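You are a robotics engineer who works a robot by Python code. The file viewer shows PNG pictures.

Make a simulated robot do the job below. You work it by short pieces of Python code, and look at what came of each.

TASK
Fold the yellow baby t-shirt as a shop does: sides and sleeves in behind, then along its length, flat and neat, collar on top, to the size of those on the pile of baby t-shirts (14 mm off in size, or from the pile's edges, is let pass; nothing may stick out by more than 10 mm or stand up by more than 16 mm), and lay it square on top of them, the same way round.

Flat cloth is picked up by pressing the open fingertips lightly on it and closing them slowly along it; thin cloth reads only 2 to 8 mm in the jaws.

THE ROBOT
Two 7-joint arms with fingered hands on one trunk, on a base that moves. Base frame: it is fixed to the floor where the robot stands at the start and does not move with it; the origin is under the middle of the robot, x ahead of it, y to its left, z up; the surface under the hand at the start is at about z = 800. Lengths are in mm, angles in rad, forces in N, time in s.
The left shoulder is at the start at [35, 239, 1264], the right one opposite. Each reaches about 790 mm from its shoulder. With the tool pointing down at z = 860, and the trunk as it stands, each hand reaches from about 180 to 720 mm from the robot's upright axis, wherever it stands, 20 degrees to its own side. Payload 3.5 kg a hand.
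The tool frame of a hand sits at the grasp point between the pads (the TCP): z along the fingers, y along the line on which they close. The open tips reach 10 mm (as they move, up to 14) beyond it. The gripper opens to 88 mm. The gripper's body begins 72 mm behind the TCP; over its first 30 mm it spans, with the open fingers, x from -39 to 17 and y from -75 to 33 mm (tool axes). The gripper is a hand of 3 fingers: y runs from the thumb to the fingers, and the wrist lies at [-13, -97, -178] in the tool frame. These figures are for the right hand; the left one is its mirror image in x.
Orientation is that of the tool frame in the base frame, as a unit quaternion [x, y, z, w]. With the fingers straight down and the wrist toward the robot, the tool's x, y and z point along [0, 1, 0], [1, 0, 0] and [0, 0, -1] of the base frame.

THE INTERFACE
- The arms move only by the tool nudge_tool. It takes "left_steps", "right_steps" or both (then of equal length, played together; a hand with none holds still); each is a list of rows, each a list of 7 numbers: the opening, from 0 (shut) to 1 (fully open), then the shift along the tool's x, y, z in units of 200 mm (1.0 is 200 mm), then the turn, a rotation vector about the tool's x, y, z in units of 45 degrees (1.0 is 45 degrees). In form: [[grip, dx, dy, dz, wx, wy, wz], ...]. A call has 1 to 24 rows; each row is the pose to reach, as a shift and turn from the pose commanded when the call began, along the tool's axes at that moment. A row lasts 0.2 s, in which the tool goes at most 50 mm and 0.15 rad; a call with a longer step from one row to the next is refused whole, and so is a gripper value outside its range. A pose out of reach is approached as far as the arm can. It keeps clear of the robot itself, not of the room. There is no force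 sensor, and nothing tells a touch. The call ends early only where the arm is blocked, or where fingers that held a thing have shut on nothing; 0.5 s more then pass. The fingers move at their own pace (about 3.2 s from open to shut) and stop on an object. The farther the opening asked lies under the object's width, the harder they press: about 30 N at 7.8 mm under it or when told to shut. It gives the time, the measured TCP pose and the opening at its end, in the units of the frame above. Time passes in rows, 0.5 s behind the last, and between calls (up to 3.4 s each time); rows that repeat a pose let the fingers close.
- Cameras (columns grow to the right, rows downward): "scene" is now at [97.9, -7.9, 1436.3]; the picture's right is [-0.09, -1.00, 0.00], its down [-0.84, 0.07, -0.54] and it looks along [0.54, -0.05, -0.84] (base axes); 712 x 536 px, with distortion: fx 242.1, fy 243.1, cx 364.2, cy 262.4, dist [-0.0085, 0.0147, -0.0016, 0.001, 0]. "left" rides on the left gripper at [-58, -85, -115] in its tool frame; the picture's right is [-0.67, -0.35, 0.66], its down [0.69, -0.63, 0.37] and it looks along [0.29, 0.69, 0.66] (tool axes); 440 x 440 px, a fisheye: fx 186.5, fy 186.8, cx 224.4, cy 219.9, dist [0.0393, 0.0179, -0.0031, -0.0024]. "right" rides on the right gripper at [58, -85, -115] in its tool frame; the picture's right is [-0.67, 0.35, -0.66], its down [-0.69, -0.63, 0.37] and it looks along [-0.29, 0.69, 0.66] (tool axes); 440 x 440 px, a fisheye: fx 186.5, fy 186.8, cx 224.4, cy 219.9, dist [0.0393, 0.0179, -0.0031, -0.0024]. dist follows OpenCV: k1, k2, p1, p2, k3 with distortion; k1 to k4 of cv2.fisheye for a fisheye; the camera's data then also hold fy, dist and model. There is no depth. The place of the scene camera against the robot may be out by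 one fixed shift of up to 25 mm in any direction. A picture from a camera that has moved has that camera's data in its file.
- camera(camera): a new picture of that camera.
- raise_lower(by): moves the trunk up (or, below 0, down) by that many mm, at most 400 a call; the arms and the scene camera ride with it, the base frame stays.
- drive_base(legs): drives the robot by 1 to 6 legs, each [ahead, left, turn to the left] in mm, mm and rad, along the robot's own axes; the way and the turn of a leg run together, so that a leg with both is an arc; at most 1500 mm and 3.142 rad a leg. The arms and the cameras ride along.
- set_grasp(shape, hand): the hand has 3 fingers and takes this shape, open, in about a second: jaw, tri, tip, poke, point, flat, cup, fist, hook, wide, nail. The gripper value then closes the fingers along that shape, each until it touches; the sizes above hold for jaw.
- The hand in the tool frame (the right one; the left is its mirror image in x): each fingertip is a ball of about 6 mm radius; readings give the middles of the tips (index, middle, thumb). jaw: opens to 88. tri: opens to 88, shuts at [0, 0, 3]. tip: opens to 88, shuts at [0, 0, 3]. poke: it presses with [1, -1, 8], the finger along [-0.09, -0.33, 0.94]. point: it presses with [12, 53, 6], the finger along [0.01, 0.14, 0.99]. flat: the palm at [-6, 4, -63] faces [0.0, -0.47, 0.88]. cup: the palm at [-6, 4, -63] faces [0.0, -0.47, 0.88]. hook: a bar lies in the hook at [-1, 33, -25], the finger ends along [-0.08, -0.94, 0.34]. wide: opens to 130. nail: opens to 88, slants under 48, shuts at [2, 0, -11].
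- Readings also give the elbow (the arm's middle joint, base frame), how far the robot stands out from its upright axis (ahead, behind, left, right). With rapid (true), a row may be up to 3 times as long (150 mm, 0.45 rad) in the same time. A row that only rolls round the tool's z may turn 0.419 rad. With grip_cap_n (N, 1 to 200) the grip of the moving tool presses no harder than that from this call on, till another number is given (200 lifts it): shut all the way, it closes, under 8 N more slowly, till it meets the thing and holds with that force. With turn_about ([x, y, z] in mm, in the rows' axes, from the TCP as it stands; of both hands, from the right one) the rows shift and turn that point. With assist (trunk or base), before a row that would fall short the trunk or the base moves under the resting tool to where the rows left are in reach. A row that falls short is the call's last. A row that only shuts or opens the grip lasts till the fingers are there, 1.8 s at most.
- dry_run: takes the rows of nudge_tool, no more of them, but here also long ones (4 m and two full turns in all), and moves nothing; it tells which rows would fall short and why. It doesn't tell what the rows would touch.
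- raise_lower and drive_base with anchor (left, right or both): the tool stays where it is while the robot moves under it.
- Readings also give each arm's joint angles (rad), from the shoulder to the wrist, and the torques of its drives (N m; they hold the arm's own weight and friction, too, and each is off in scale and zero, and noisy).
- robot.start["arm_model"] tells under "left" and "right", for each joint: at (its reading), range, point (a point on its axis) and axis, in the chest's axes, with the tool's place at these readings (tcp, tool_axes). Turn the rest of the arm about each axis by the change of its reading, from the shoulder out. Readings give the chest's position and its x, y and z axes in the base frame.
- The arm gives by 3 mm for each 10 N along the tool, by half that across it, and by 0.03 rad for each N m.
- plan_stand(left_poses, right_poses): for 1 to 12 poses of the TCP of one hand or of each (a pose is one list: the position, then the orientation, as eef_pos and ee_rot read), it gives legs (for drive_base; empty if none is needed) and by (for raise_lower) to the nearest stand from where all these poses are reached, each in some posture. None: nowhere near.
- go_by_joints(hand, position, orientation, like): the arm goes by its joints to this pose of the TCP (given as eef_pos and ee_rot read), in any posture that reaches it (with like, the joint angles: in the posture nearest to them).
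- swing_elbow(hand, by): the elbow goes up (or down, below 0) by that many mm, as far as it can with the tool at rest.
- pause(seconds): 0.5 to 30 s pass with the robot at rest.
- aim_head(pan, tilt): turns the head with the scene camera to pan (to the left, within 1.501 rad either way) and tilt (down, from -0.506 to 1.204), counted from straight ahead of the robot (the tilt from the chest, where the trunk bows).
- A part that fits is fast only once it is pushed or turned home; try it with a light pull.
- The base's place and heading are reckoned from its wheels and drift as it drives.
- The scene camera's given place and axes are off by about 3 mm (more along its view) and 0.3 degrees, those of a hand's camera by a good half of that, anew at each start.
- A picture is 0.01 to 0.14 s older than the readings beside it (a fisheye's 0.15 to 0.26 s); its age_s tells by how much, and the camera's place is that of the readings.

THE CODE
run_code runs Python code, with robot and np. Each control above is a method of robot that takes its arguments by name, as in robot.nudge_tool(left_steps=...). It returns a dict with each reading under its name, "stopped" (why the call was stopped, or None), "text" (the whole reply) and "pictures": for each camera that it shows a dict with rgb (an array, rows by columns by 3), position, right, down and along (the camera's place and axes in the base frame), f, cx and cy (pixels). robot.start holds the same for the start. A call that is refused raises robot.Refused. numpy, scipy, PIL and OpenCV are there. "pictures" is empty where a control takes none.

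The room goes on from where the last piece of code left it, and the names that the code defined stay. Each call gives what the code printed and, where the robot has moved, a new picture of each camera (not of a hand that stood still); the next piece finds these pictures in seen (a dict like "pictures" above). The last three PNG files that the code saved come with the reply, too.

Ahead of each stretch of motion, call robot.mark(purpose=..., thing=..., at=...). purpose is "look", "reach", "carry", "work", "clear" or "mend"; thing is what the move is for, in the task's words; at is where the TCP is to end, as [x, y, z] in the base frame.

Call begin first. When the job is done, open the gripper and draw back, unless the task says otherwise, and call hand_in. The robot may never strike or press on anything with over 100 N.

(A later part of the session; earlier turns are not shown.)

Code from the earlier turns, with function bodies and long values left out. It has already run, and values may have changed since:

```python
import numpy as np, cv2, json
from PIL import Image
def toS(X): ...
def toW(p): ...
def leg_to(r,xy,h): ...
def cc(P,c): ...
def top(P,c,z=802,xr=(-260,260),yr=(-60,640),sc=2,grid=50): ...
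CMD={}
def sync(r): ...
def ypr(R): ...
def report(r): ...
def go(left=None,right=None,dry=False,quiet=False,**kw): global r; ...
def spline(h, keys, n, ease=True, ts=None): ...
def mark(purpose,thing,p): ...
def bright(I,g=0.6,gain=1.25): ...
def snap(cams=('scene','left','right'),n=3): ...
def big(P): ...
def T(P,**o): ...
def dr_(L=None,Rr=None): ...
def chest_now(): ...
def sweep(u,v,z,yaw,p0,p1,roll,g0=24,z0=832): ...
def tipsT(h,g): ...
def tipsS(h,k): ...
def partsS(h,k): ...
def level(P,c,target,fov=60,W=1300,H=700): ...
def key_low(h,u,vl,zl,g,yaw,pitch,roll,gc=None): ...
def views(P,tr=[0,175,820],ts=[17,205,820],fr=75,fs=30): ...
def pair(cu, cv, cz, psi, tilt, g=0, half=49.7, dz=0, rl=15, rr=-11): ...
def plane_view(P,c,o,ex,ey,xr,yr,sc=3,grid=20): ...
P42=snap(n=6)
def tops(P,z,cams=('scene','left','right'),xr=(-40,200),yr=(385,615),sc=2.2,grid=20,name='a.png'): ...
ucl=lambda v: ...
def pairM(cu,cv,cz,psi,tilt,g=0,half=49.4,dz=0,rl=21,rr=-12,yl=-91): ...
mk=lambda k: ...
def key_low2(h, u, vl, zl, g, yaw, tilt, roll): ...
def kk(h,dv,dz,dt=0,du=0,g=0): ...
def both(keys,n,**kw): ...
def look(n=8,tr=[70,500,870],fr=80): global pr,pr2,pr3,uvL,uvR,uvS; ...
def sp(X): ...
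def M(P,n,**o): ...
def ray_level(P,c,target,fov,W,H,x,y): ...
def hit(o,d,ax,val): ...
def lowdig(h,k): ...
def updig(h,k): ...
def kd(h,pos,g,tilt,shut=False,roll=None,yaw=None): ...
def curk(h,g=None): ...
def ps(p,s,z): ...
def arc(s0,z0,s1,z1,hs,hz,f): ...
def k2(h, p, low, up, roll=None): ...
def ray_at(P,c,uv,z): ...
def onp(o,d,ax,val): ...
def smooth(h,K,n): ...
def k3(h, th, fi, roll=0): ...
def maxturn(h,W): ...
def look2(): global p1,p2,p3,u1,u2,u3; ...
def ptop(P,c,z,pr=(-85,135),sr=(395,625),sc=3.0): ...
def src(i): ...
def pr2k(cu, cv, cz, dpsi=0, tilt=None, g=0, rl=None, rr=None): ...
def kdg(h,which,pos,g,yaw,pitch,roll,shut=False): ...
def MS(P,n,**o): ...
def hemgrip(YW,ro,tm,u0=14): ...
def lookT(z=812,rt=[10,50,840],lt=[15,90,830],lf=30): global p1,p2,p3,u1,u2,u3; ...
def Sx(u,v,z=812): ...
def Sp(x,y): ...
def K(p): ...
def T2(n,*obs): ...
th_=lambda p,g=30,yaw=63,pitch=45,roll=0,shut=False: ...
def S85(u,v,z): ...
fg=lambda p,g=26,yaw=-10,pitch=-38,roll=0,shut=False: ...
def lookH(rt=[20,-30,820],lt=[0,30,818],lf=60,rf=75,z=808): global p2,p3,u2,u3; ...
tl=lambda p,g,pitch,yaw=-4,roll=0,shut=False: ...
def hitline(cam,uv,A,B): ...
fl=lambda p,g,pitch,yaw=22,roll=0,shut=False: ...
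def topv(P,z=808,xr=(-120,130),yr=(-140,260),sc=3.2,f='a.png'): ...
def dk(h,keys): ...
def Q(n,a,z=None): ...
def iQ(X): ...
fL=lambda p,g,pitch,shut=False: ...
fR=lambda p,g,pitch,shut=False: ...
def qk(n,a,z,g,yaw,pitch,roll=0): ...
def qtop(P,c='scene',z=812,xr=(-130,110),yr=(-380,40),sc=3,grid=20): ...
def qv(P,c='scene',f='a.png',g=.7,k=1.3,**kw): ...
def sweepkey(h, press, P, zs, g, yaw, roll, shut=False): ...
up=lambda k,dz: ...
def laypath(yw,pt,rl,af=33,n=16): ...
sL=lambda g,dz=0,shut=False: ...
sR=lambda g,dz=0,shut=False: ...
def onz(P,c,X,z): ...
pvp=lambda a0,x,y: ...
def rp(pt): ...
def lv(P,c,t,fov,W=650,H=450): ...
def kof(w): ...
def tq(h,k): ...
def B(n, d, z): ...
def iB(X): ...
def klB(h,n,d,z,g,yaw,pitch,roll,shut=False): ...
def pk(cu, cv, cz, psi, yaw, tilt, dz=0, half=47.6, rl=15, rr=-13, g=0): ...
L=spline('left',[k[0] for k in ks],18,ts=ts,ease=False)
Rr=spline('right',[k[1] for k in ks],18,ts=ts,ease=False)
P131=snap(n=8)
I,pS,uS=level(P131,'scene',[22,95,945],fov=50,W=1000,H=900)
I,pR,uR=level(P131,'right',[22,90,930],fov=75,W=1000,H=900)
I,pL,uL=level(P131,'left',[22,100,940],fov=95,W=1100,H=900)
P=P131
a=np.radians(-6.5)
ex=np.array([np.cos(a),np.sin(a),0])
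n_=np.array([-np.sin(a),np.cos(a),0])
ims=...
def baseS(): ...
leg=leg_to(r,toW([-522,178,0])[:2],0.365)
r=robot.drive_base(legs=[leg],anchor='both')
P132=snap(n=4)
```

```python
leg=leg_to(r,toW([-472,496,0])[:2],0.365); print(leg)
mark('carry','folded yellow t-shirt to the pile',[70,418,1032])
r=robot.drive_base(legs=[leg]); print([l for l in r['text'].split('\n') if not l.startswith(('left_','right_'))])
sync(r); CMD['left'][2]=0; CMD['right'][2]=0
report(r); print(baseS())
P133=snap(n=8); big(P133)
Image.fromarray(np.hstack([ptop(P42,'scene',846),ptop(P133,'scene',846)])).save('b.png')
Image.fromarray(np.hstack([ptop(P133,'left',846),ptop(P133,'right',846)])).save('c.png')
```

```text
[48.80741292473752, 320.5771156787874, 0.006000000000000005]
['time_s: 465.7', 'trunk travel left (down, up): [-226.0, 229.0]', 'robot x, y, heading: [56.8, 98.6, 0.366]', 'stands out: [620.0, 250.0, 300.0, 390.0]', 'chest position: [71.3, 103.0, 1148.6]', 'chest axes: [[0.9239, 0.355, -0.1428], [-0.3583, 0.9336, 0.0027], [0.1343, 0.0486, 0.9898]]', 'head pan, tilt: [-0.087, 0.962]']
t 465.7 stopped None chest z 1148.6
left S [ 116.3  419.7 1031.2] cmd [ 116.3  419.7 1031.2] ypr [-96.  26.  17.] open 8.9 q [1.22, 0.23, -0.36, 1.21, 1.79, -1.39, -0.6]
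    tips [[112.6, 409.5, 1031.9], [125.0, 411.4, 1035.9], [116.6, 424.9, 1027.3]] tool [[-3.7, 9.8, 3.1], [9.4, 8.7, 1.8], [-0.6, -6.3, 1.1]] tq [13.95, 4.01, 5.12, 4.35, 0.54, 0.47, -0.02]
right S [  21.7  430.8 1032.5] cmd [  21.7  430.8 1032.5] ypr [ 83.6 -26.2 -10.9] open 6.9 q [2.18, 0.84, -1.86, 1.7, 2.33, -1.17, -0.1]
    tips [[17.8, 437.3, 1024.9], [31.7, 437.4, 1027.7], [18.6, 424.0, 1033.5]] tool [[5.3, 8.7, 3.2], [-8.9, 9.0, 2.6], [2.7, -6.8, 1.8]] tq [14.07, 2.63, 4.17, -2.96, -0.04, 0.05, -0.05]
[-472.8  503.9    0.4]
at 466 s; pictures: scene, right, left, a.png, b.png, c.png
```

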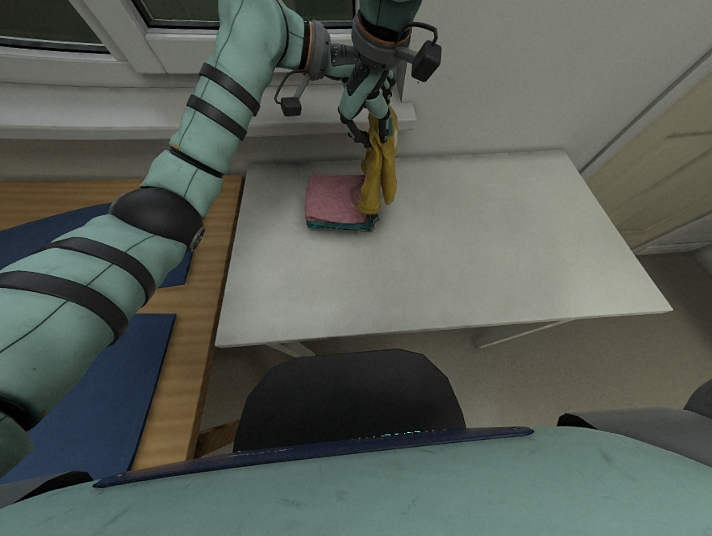

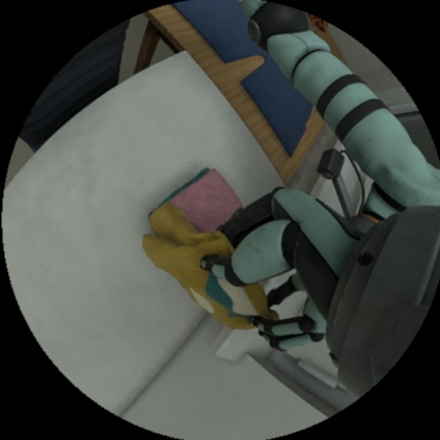

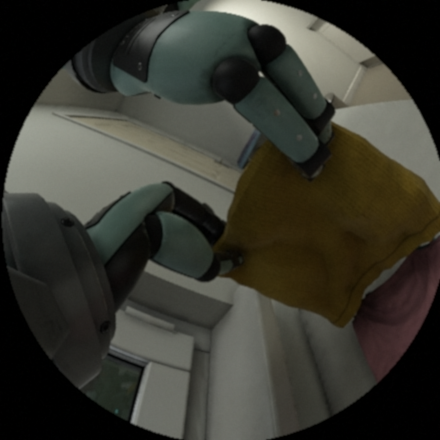

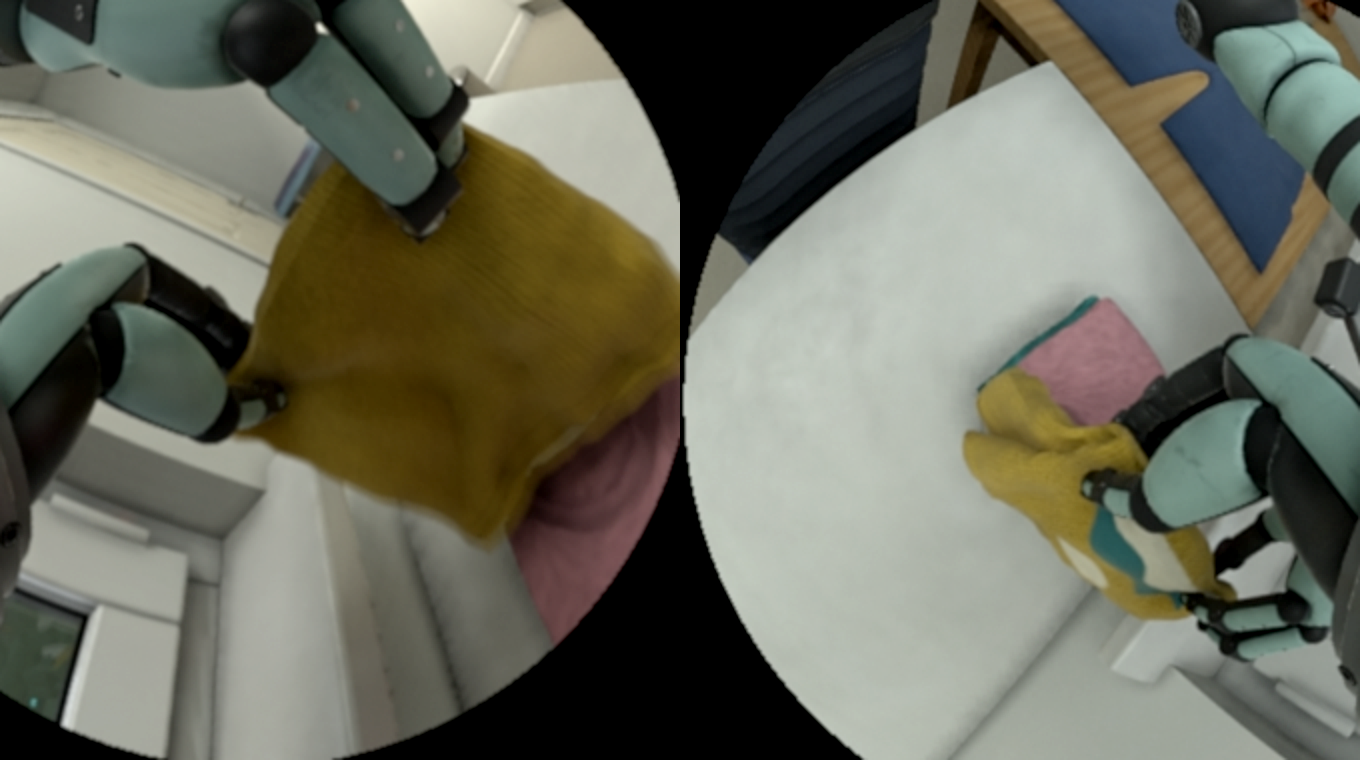

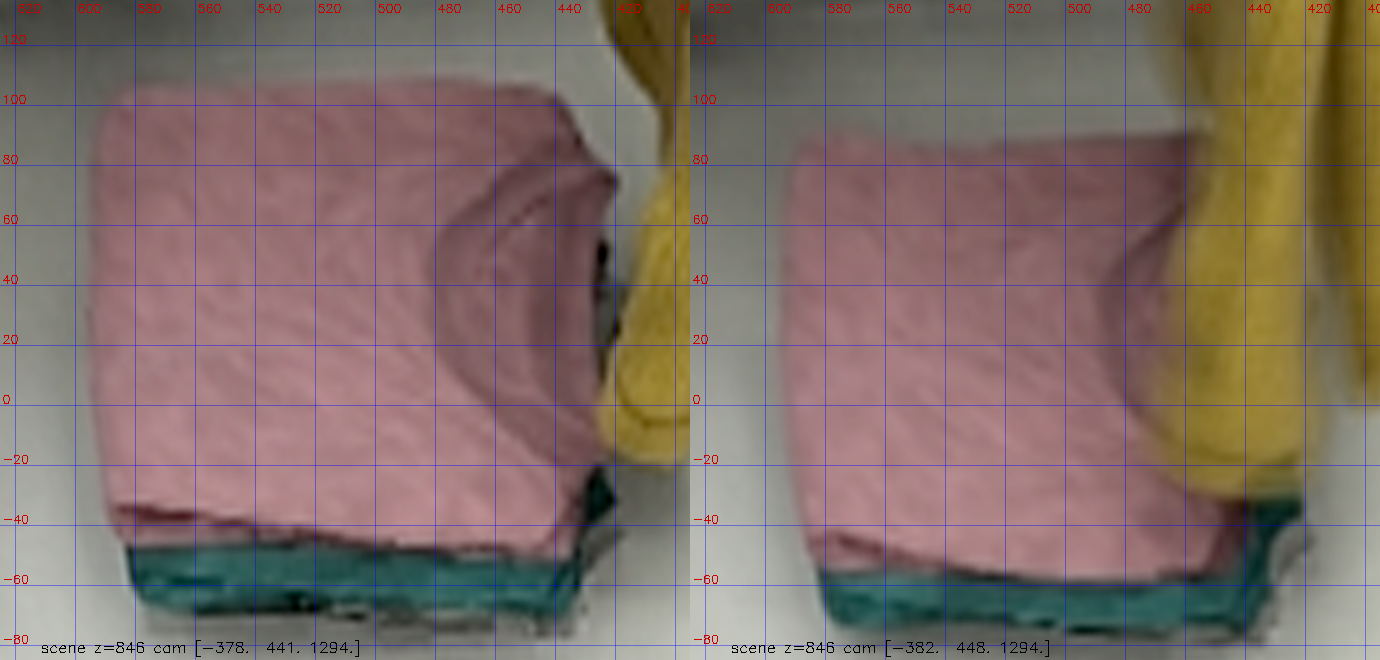

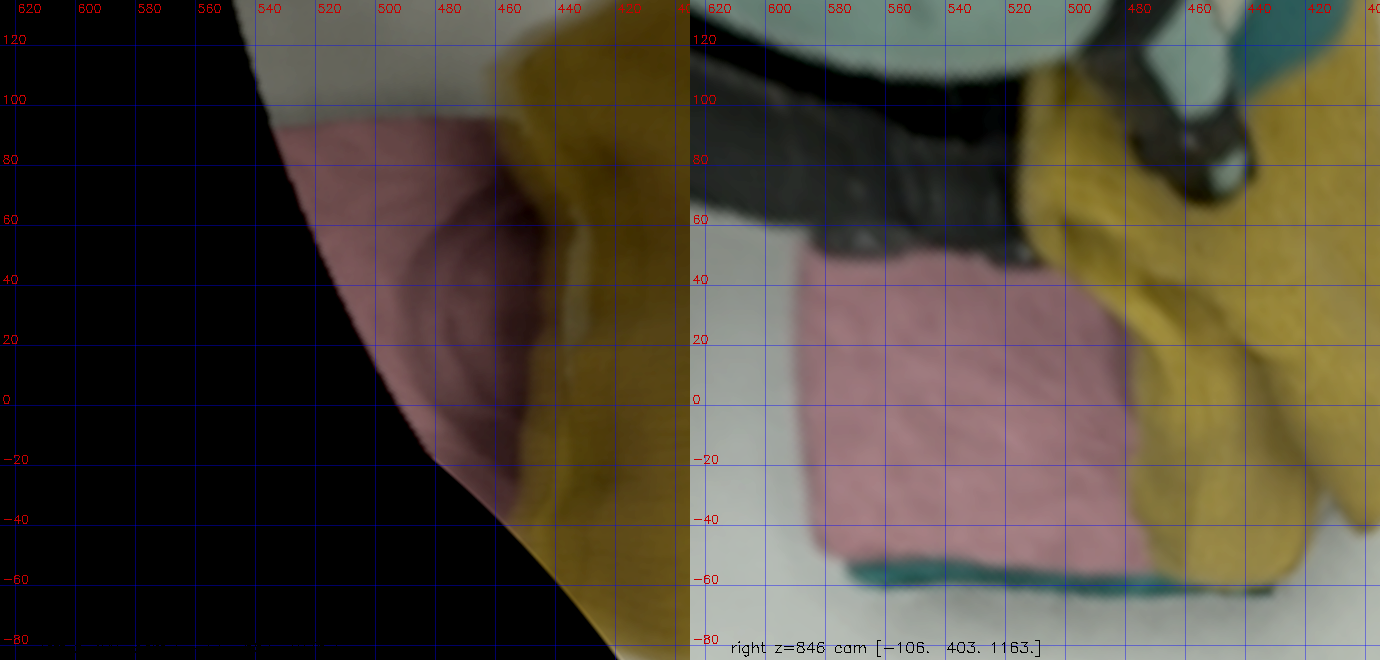

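```python
P134=snap(n=8); P=P134
I,pS,uS=level(P,'scene',[65,490,865],fov=32,W=1300,H=900); Image.fromarray(np.asarray(bright(I,.6,1.5))).save('a.png')
I,pR,uR=level(P,'right',[60,480,860],fov=50,W=1300,H=900); Image.fromarray(np.asarray(bright(I,.6,1.5))).save('b.png')
I,pL,uL=level(P,'left',[80,450,870],fov=65,W=1300,H=900); Image.fromarray(np.asarray(bright(I,.5,1.7))).save('c.png')
for c in ('left','right','scene'): print(c,toS(cc(P,c)['position']))
```

```text
left [  43.   550.4 1075. ]
right [ -61.6  412.  1163.4]
scene [-330.9  489.2 1293.6]
at 468 s; pictures: a.png, b.png, c.png
```

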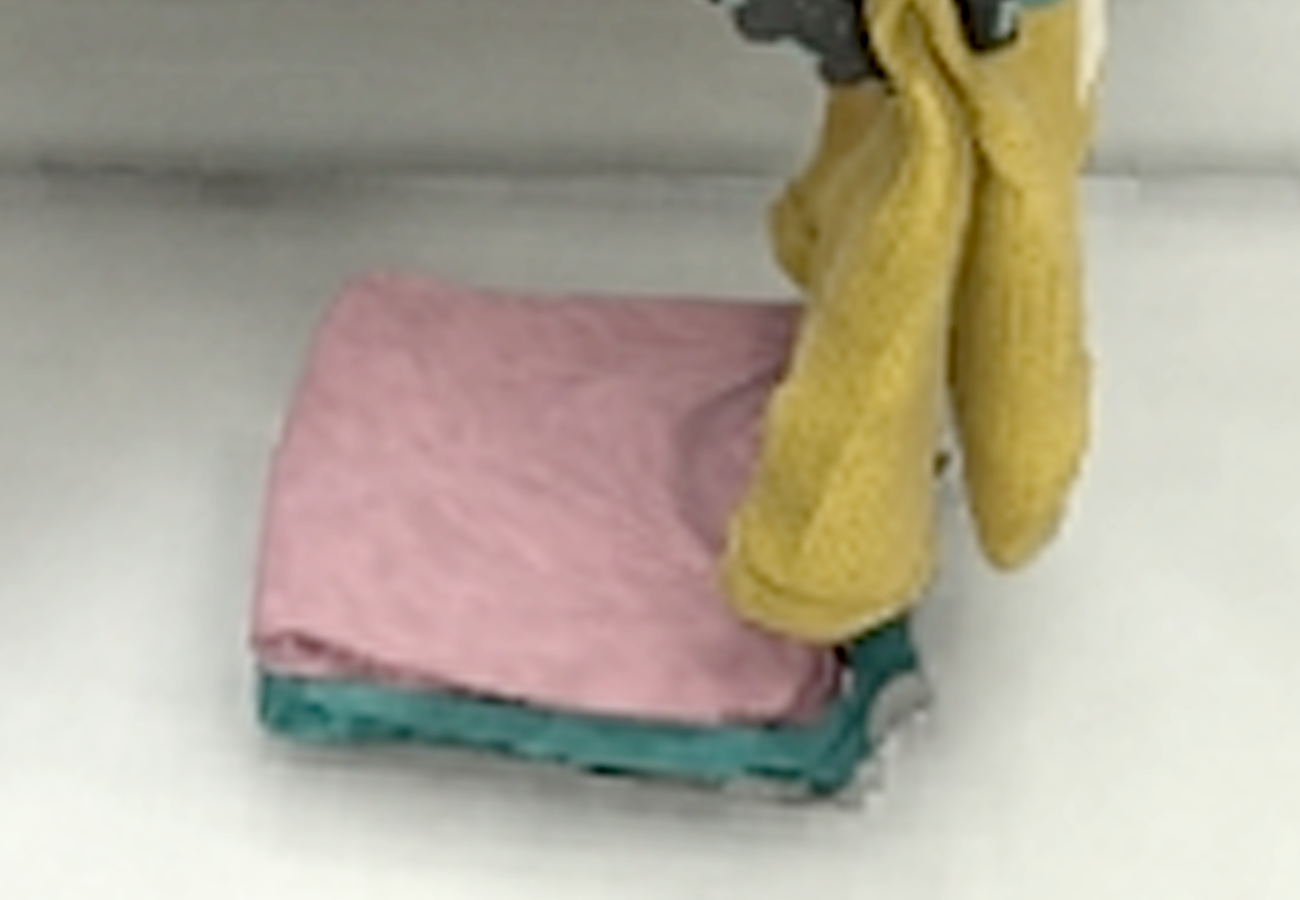

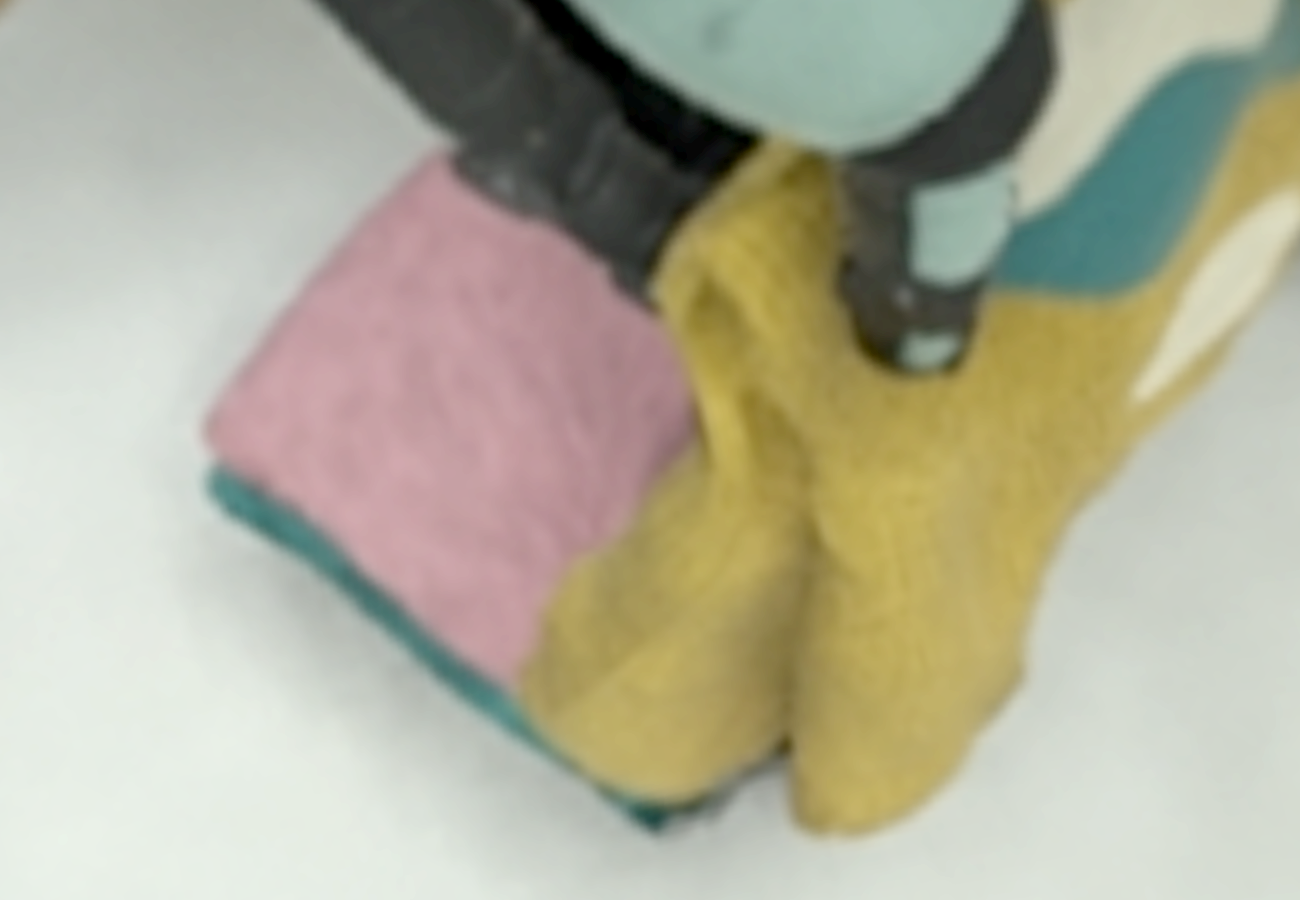

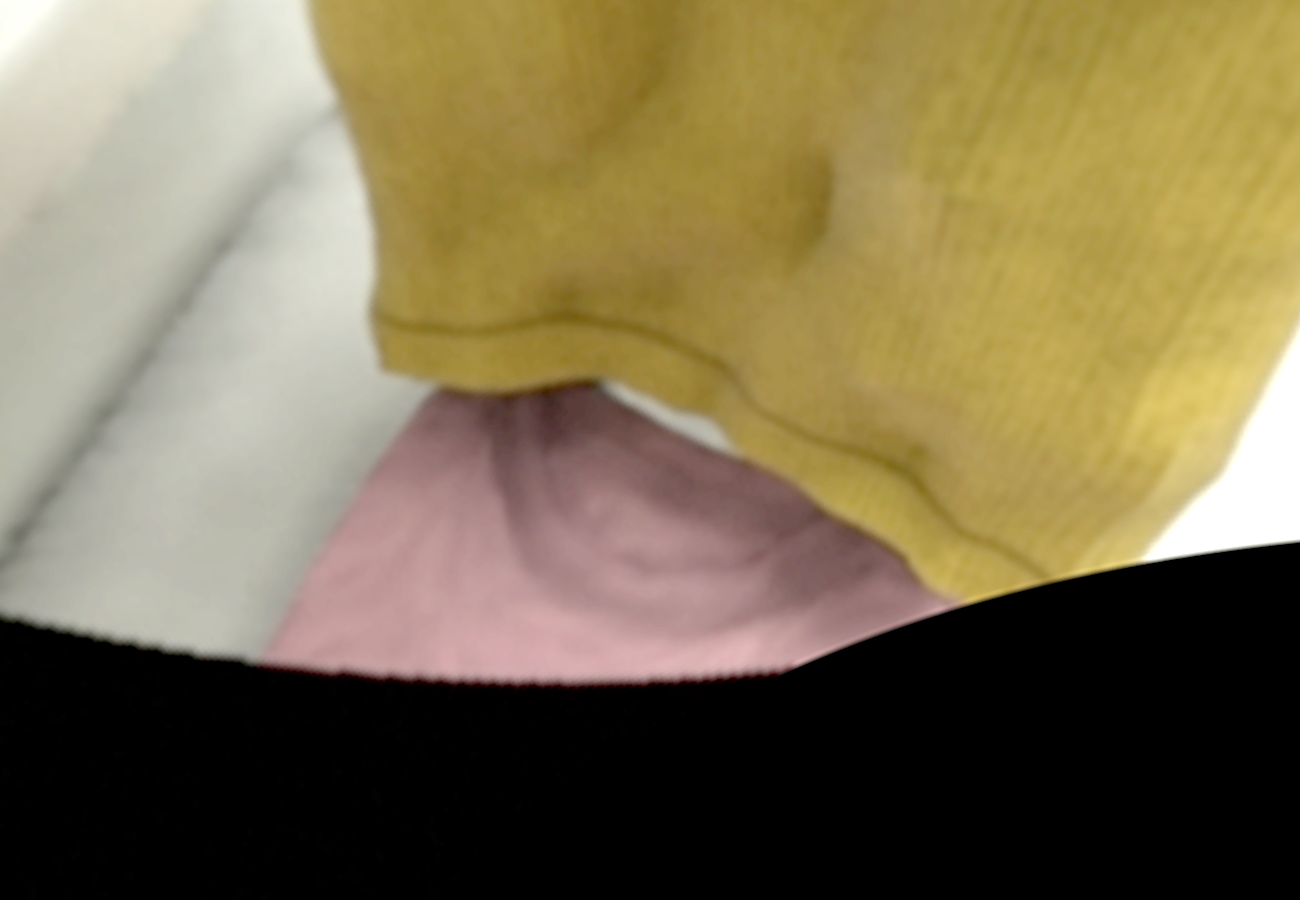

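```python
M(P,'pink near fold',scene=uS[640,255],right=uR[435,207])
M(P,'teal near fold',scene=uS[715,265],right=uR[485,210])
M(P,'teal near shoulder',scene=uS[795,825],right=uR[828,655])
M(P,'hem near bottom',scene=uS[640,815],right=uR[800,665])
M(P,'hem near +v',scene=uS[570,725],right=uR[690,525])
M(P,'near shoulder',scene=uS[567,1005],right=uR[835,840])
for q in ((230,775),(255,785),(285,803),(205,772)):
    M(P,'hem far %s'%(q,),scene=uS[q],left=uL[368,384])
M(P,'hem far seam',scene=uS[205,775],left=uL[312,375])
M(P,'collar front',scene=uS[470,678],left=uL[632,690])
for z in (834,840,846):
    print(z,'far edge scene',[sp(onz(P,'scene',T(P,scene=uS[y,x],right=uR[400,400])[0] if False else toS(cc(P,'scene')['position'])+ (lambda d:d)(np.zeros(3)),z)) for y,x in ()])
Image.fromarray(np.hstack([ptop(P,'left',840,sc=2),ptop(P,'scene',840,sc=2),ptop(P,'right',840,sc=2)])).save('a.png')
# table edges for odometry check
A_1=np.asarray(bright(top(P42,'scene',z=800,xr=(-300,300),yr=(200,850),sc=1.05,grid=50),.7,1.3)); A_2=np.asarray(bright(top(P,'scene',z=800,xr=(-300,300),yr=(200,850),sc=1.05,grid=50),.7,1.3))
Image.fromarray(np.hstack([A_1,A_2])).save('b.png')
```

```text
pink near fold [ 16.8 586.4 844.3] pile frame [-46.6 584.7 844.3] err 1.4
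teal near fold [  9.5 586.4 824.1] pile frame [-53.9 584.  824.1] err 0.8
teal near shoulder [ -9.2 442.6 816.1] pile frame [-56.9 439.  816.1] err 1.6
hem near bottom [-11.4 443.6 879.7] pile frame [-59.2 439.8 879.7] err 4.9
hem near +v [-11.8 469.7 906.5] pile frame [-62.5 465.6 906.5] err 2.6
near shoulder [ -6.6 406.4 902.9] pile frame [-50.5 403.3 902.9] err 2.4
hem far (230, 775) [144.3 453.9 871.8] pile frame [ 94.4 466.9 871.8] err 1.5
hem far (255, 785) [149.5 449.3 859.2] pile frame [100.1 462.8 859.2] err 2.6
hem far (285, 803) [157.3 442.1 841.6] pile frame [108.7 456.5 841.6] err 3.4
hem far (205, 772) [140.7 456.8 882. ] pile frame [ 90.5 469.3 882. ] err 0.2
hem far seam [141.9 452.4 887.1] pile frame [ 92.2 465.1 887.1] err 4.9
collar front [ 58.4 483.9 863.9] pile frame [  5.8 487.4 863.9] err 1.1
834 far edge scene []
840 far edge scene []
846 far edge scene []
at 468 s; pictures: a.png, b.png
```

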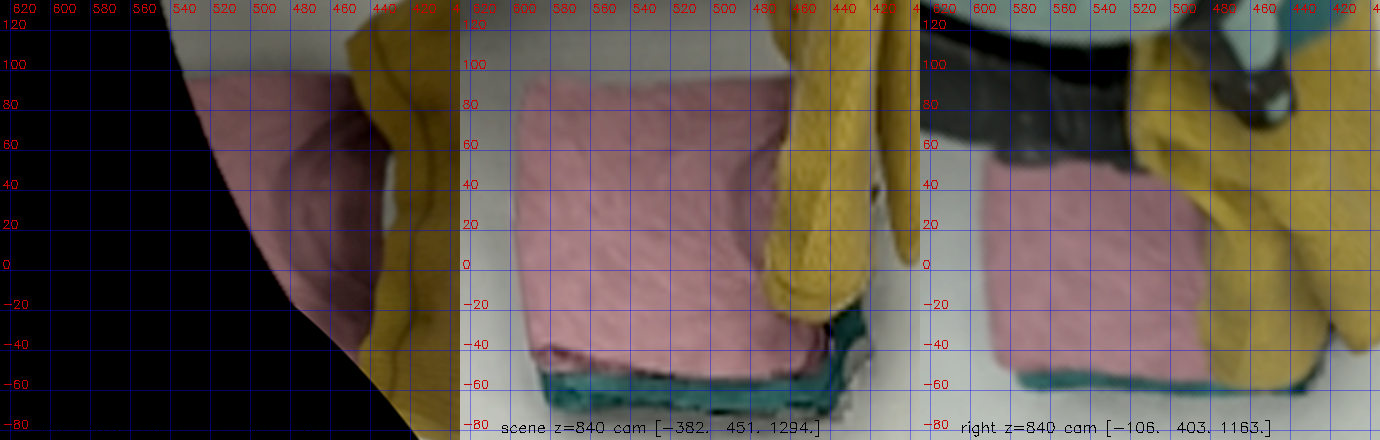

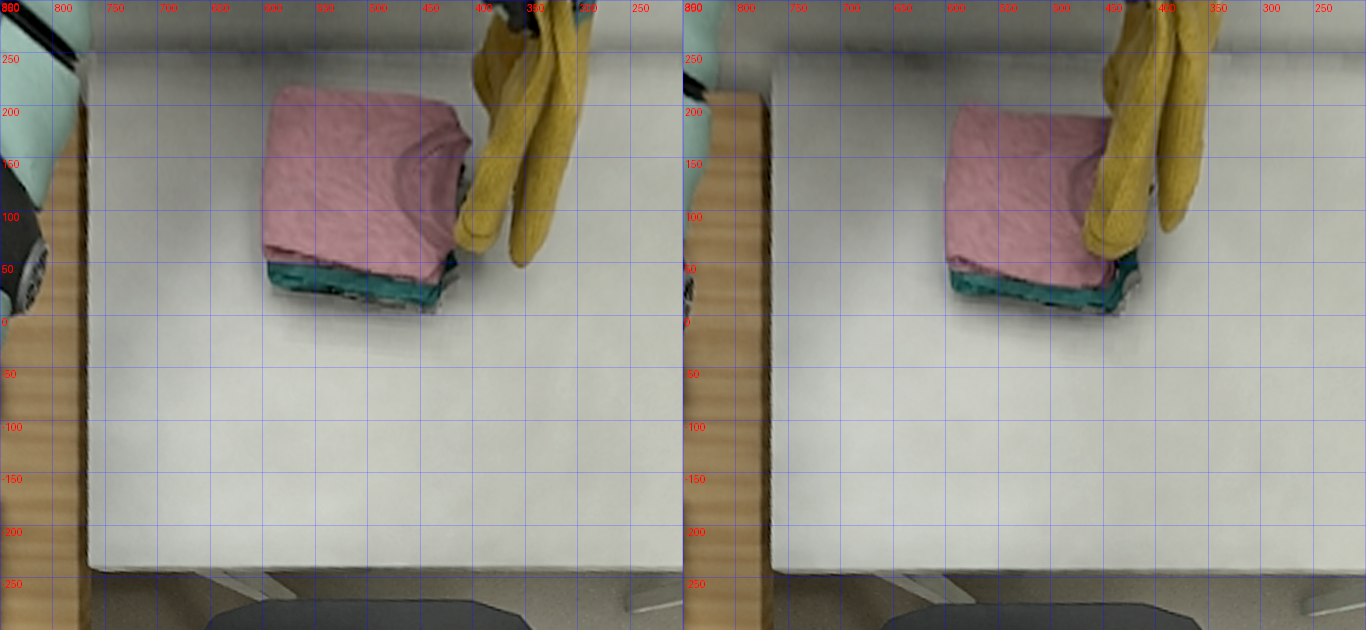

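```python
def pl(p,s,z,th,tilt,dl=3.0,g=0,rl=19,rr=-12,yaw=-6.0,half=47.8):
    # th: slant of the cloth from the vertical; tilt>0: pointing toward -v
    C=ps(p,s,z); psi=-6.2+dl*np.sin(np.radians(th)); dz=half*np.sin(np.radians(dl))*np.cos(np.radians(th))
    return pk(C[0],C[1],z,psi,yaw,-tilt,dz=dz,half=half,rl=rl,rr=rr,g=g)
print(sp((np.array(curk('left')[:3])+curk('right')[:3])/2))
ks=[pl(22,414,1014,0,30,rl=17.5,rr=-11),pl(22,410,993,5,34,rl=18,rr=-11),pl(21.5,440,980,20,38),pl(21,480,962,35,40)]
ts=[0,.25,.48,.74,1]
L=spline('left',[k[0] for k in ks],14,ts=ts,ease=False); Rr=spline('right',[k[1] for k in ks],14,ts=ts,ease=False)
for a,b in zip(L,Rr): print(sp(toS(a[0])),ypr(a[1]).round(),sp(toS(b[0])),ypr(b[1]).round(),round(np.linalg.norm(a[0]-b[0]),1))
ks2=[pl(20.5,515,935,50,42),pl(20,548,903,65,43),pl(20,570,880,80,44),pl(20,577,872,88,44)]
t=dr_(L+[mk(k[0]) for k in ks2],Rr+[mk(k[1]) for k in ks2]); print(t)
for k in ks+ks2: print(partsS('left',k[0]))
```

```text
[  22.7  430.2 1031.8]
[  70.   423.9 1027.8] [-96.  27.  17.] [ -25.3  424.4 1026.7] [ 84. -27. -11.] 95.3
[  69.9  418.8 1023.7] [-96.  28.  17.] [ -25.5  419.1 1020.7] [ 84. -28. -11.] 95.5
[  69.8  415.2 1019. ] [-96.  29.  17.] [ -25.7  415.3 1014.6] [ 84. -29. -11.] 95.6
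[  69.7  413.1 1013.6] [-96.  31.  18.] [ -25.7  413.  1008.2] [ 84. -31. -11.] 95.6
[  69.7  411.5 1006.6] [-96.  32.  18.] [ -25.7  411.2 1001.1] [ 84. -32. -11.] 95.6
[ 69.7 410.5 999.6] [-96.  33.  18.] [-25.7 410.1 994.4] [ 84. -33. -11.] 95.6
[ 69.7 410.5 994.2] [-96.  34.  18.] [-25.7 410.1 989.3] [ 84. -34. -11.] 95.6
[ 69.6 416.1 990.5] [-96.  36.  18.] [-25.8 415.4 985.6] [ 84. -36. -11.] 95.6
[ 69.5 426.1 987.2] [-96.  37.  19.] [-26.  425.  982.4] [ 84. -37. -12.] 95.6
[ 69.3 437.2 983.8] [-96.  38.  19.] [-26.2 435.6 979. ] [ 84. -38. -12.] 95.6
[ 69.1 447.2 979.6] [-96.  38.  19.] [-26.3 445.3 974.9] [ 84. -38. -12.] 95.6
[ 69.  457.8 974.8] [-96.  39.  19.] [-26.5 455.6 970.3] [ 84. -39. -12.] 95.6
[ 68.9 469.3 969.6] [-96.  40.  19.] [-26.6 466.7 965.3] [ 84. -40. -12.] 95.6
[ 68.7 481.4 964. ] [-96.  40.  19.] [-26.7 478.6 960. ] [ 84. -40. -12.] 95.6
every row is in reach
{'cam': array([  37.,  533., 1054.]), 'c1': array([  86.,  504., 1034.]), 'c2': array([ 140.,  507., 1049.]), 'c3': array([  77.,  411., 1088.]), 'wrist': array([  91.,  578., 1118.])}
{'cam': array([  36.,  531., 1024.]), 'c1': array([  86.,  501., 1006.]), 'c2': array([ 140.,  505., 1020.]), 'c3': array([  76.,  412., 1066.]), 'wrist': array([  90.,  581., 1085.])}
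{'cam': array([  37.,  562., 1001.]), 'c1': array([ 87., 532., 985.]), 'c2': array([ 141.,  538., 1000.]), 'c3': array([  78.,  447., 1052.]), 'wrist': array([  90.,  617., 1059.])}
{'cam': array([ 41., 603., 978.]), 'c1': array([ 91., 572., 964.]), 'c2': array([145., 579., 978.]), 'c3': array([  83.,  490., 1033.]), 'wrist': array([  94.,  660., 1034.])}
{'cam': array([ 45., 639., 947.]), 'c1': array([ 95., 608., 933.]), 'c2': array([148., 614., 946.]), 'c3': array([  86.,  528., 1005.]), 'wrist': array([  98.,  698., 1000.])}
{'cam': array([ 48., 672., 912.]), 'c1': array([ 98., 641., 899.]), 'c2': array([152., 648., 912.]), 'c3': array([ 89., 562., 972.]), 'wrist': array([101., 732., 964.])}
{'cam': array([ 50., 694., 886.]), 'c1': array([100., 663., 873.]), 'c2': array([154., 670., 886.]), 'c3': array([ 92., 586., 948.]), 'wrist': array([104., 755., 937.])}
{'cam': array([ 51., 701., 878.]), 'c1': array([101., 670., 865.]), 'c2': array([155., 677., 878.]), 'c3': array([ 93., 593., 940.]), 'wrist': array([104., 762., 929.])}
at 468 s; pictures: scene
```

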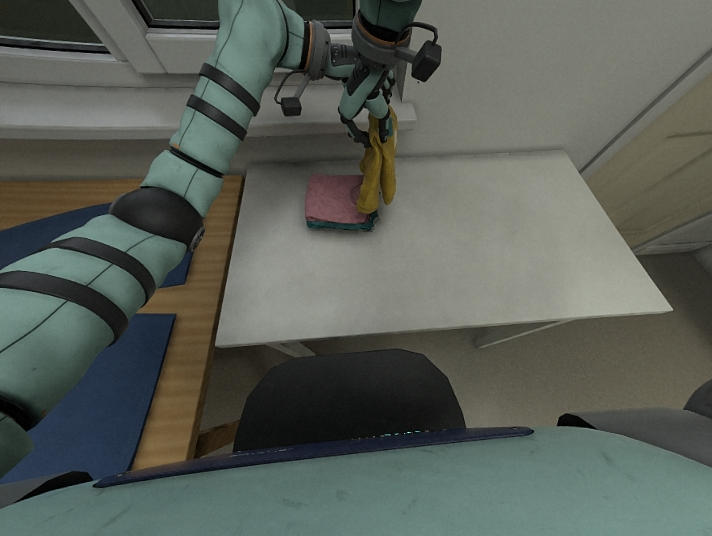

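```python
mark('carry','folded yellow t-shirt, laid collar up on the pile',ps(20,577,872))
go(L[:6],Rr[:6])
def lk(ts=[65,470,880],tr=[60,450,870],tl=[80,440,865],fs=36,fr=60,fl=75):
    global pS,uS,pR,uR,pL,uL
    P=snap(n=8)
    I,pS,uS=level(P,'scene',ts,fov=fs,W=1300,H=900); Image.fromarray(np.asarray(bright(I,.6,1.5))).save('a.png')
    I,pR,uR=level(P,'right',tr,fov=fr,W=1300,H=900); Image.fromarray(np.asarray(bright(I,.6,1.5))).save('b.png')
    I,pL,uL=level(P,'left',tl,fov=fl,W=1300,H=900); Image.fromarray(np.asarray(bright(I,.5,1.7))).save('c.png')
    return P
P135=lk()
```

```text
["left joints allow a turn about the tool's z of: [0.873, -1.396]", "right joints allow a turn about the tool's z of: [1.571, -0.873]"]
t 469.9 stopped None chest z 1148.4
left S [114.4 404.3 999. ] cmd [113.7 400.5 999.6] ypr [-95.9  33.3  17.7] open 8.9 q [1.14, 0.23, -0.44, 1.19, 1.86, -1.17, -0.79]
    tips [[110.7, 394.2, 1001.0], [123.1, 396.7, 1004.7], [114.6, 408.9, 994.5]] tool [[-3.7, 9.8, 3.1], [9.4, 8.7, 1.8], [-0.6, -6.3, 1.1]] tq [13.75, 3.35, 5.03, 5.19, 0.54, 0.48, 0.0]
right S [ 19.4 413.6 995.2] cmd [ 18.7 410.4 994.4] ypr [ 83.8 -33.3 -11.2] open 6.9 q [2.15, 0.79, -1.92, 1.72, 2.25, -1.18, -0.06]
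    tips [[15.4, 419.0, 986.9], [29.4, 419.6, 989.6], [16.4, 406.9, 997.0]] tool [[5.3, 8.7, 3.2], [-8.9, 9.0, 2.6], [2.7, -6.8, 1.8]] tq [14.3, 3.36, 4.0, -2.69, -0.06, -0.05, -0.02]
at 470 s; pictures: scene, right, left, a.png, b.png, c.png
```

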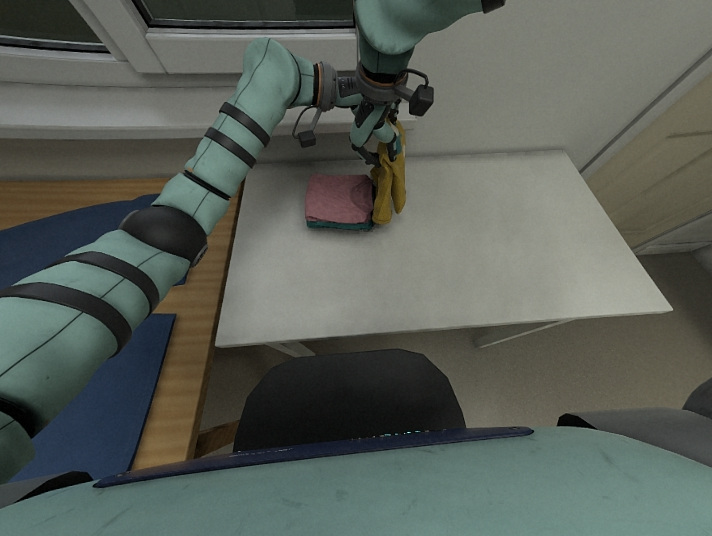

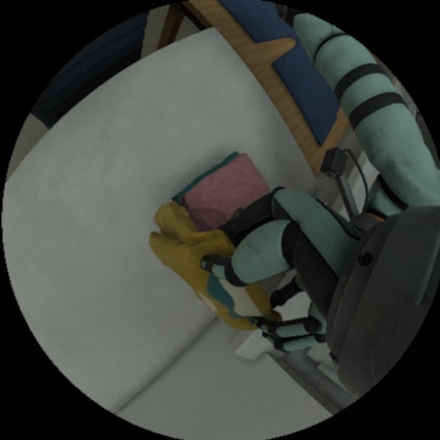

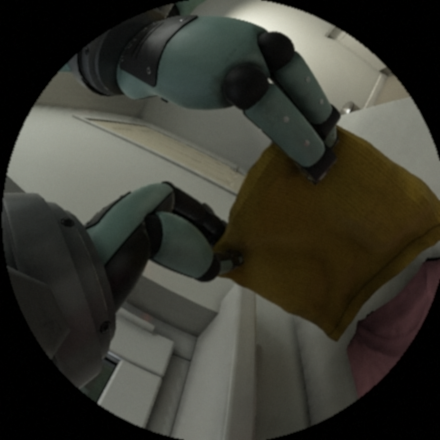

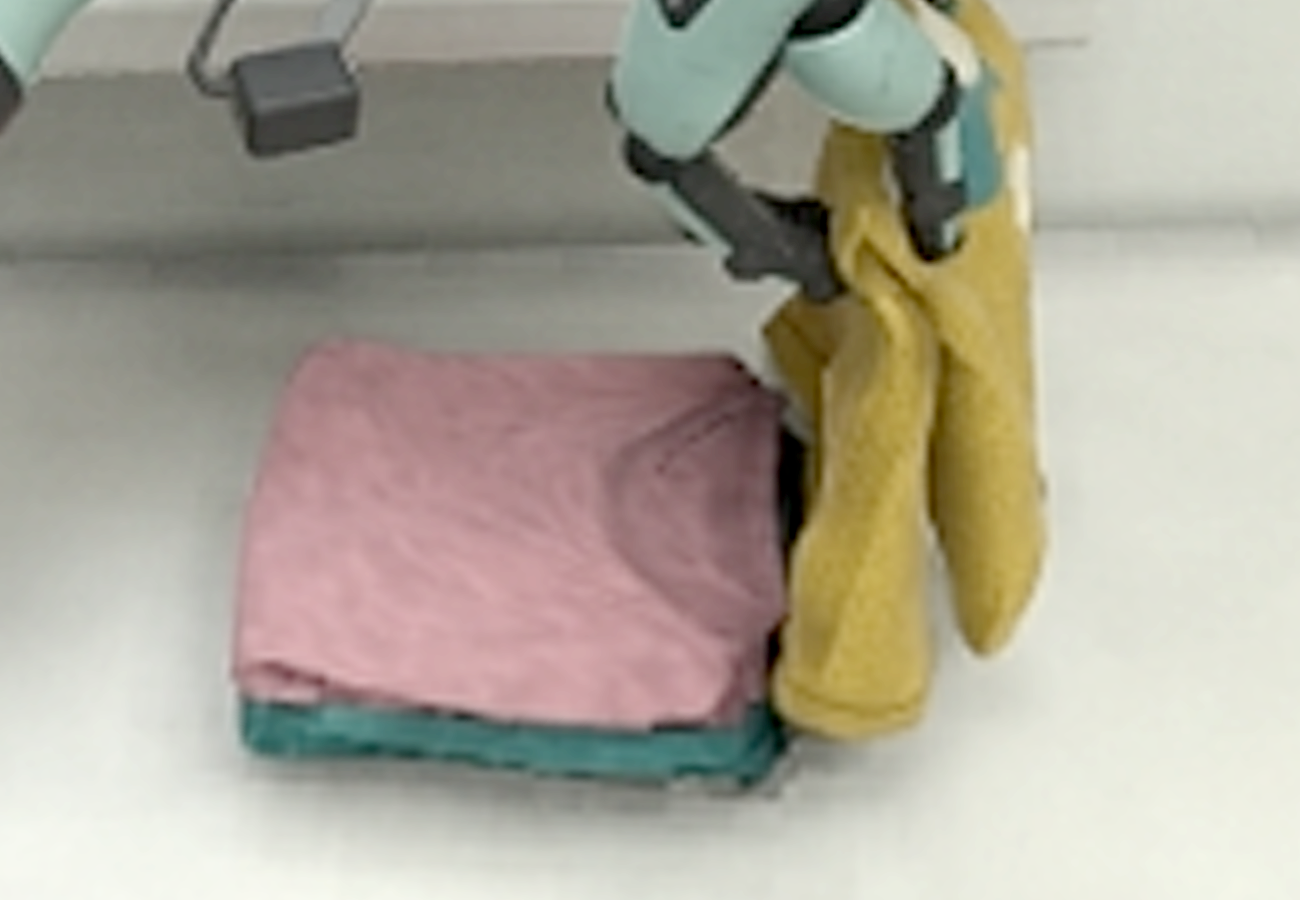

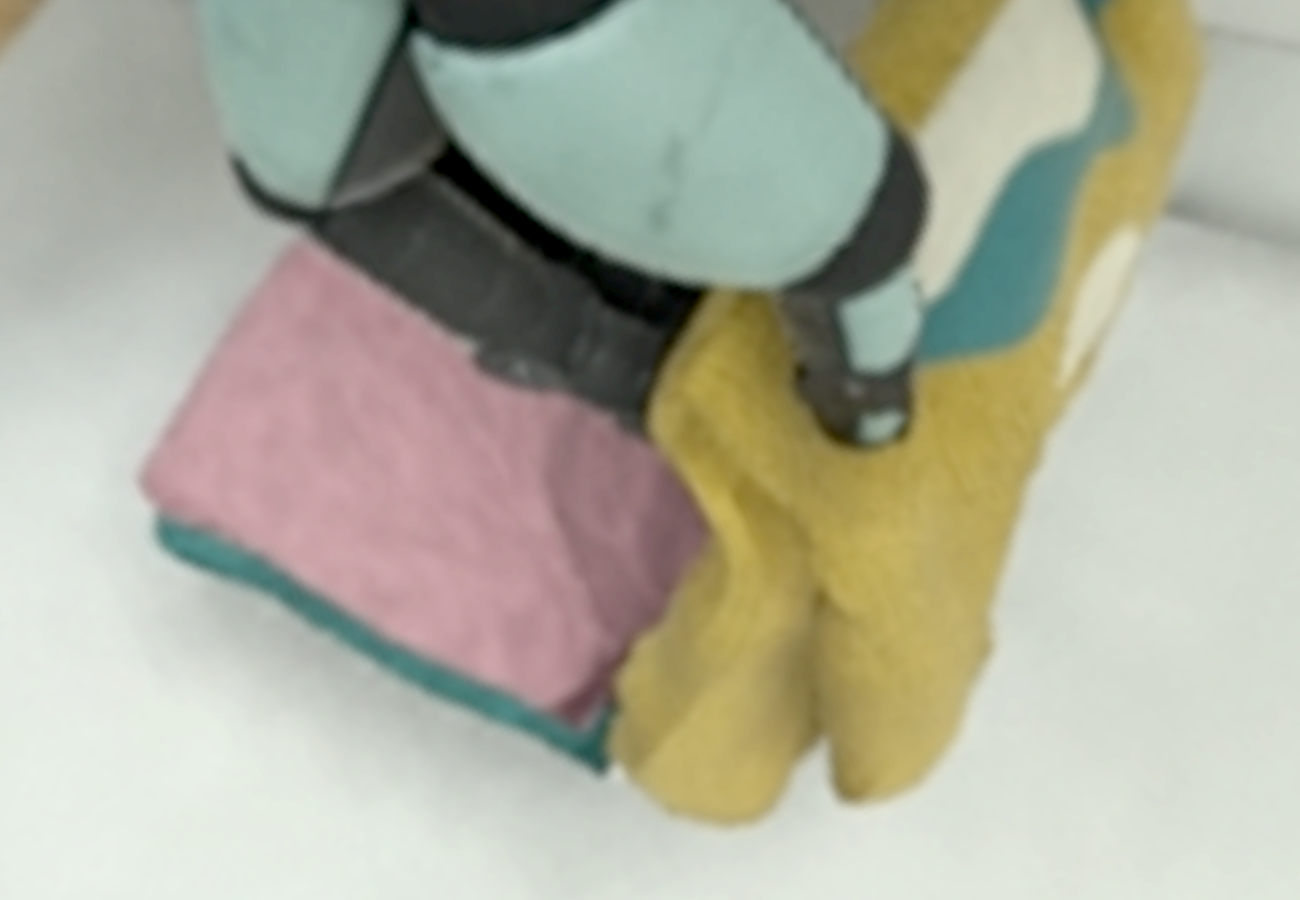

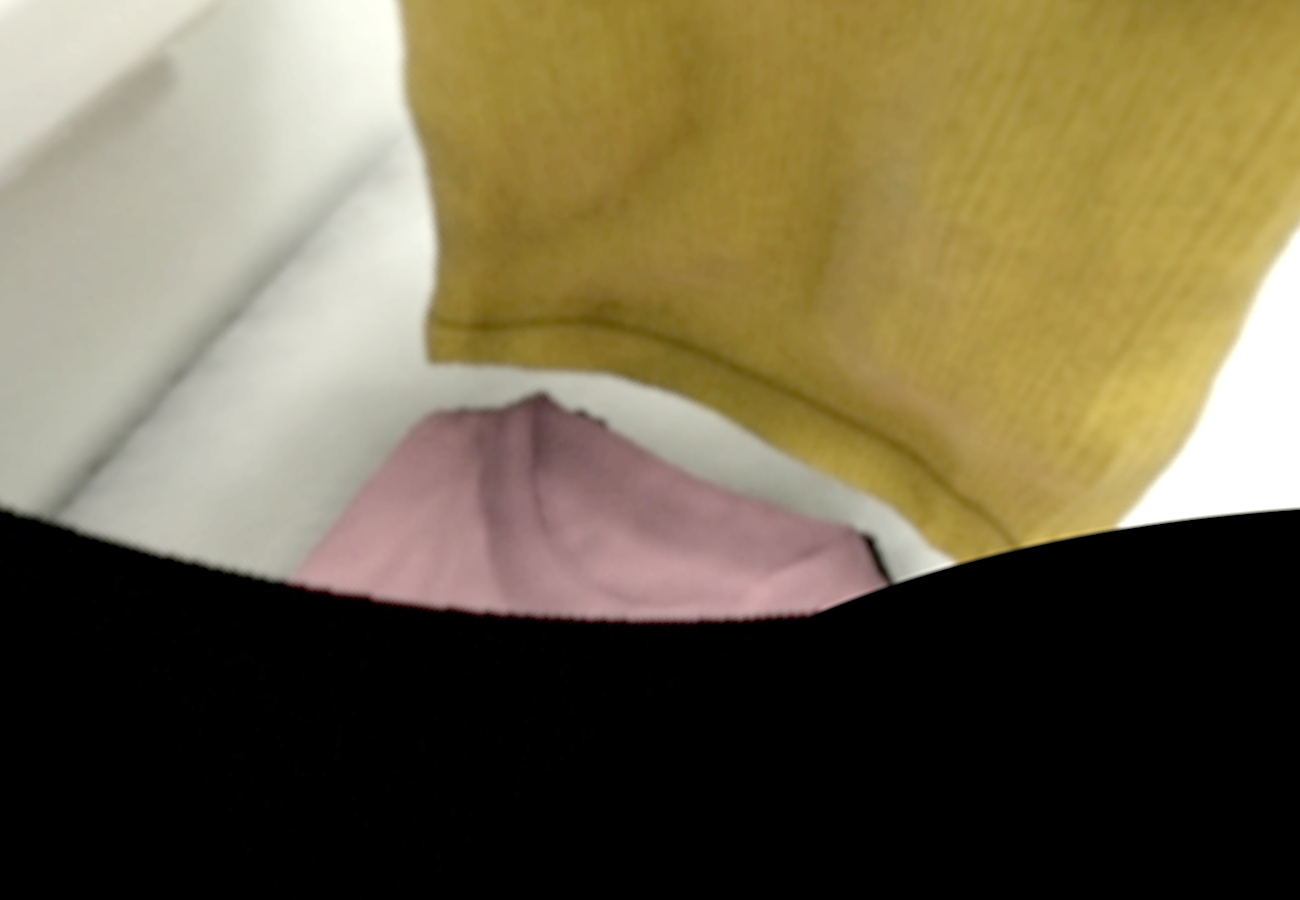

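```python
P=P135
off=toW([0.7,3.4,0])-toW([0,0,0])
for h in ('left','right'): CMD[h][0]=CMD[h][0]+off
M(P,'hem far',scene=uS[332,762],left=uL[362,430])
M(P,'hem near +v',scene=uS[700,775],right=uR[750,612])
M(P,'hem near bottom',scene=uS[740,845],right=uR[822,715])
M(P,'near shoulder',scene=uS[655,988],right=uR[800,855])
M(P,'pink far tip',scene=uS[398,785],left=uL[394,542])
M(P,'pink near tip',scene=uS[612,783],left=uL[535,862])
M(P,'pink far shoulder',scene=uS[358,735],left=uL[413,432])
M(P,'pink near fold',scene=uS[675,236],right=uR[482,140])
M(P,'pink hem near',scene=uS[722,742],right=uR[722,585])
M(P,'teal near shoulder',scene=uS[785,750],right=uR[772,602])
Image.fromarray(np.hstack([ptop(P,'left',842,sc=2),ptop(P,'scene',842,sc=2),ptop(P,'right',842,sc=2)])).save('a.png')
```

```text
hem far [147.7 428.6 849.2] pile frame [100.5 442.1 849.2] err 1.2
hem near +v [-11.7 437.4 860.2] pile frame [-58.9 433.5 860.2] err 1.9
hem near bottom [-16.4 413.7 846.2] pile frame [-61.  409.6 846.2] err 4.2
near shoulder [ -7.5 381.3 871.9] pile frame [-48.6 378.2 871.9] err 1.4
pink far tip [117.2 424.5 847.4] pile frame [ 70.6 434.7 847.4] err 0.2
pink near tip [ 28.9 433.6 849.2] pile frame [-18.1 434.2 849.2] err 0.2
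pink far shoulder [144.2 437.7 840.5] pile frame [ 96.1 450.7 840.5] err 0.7
pink near fold [ 18.4 588.3 841.6] pile frame [-45.2 586.8 841.6] err 0.7
pink hem near [ -4.5 446.6 841.7] pile frame [-52.7 443.5 841.7] err 0.9
teal near shoulder [-10.3 442.3 818.5] pile frame [-58.  438.6 818.5] err 1.8
at 470 s; pictures: a.png
```

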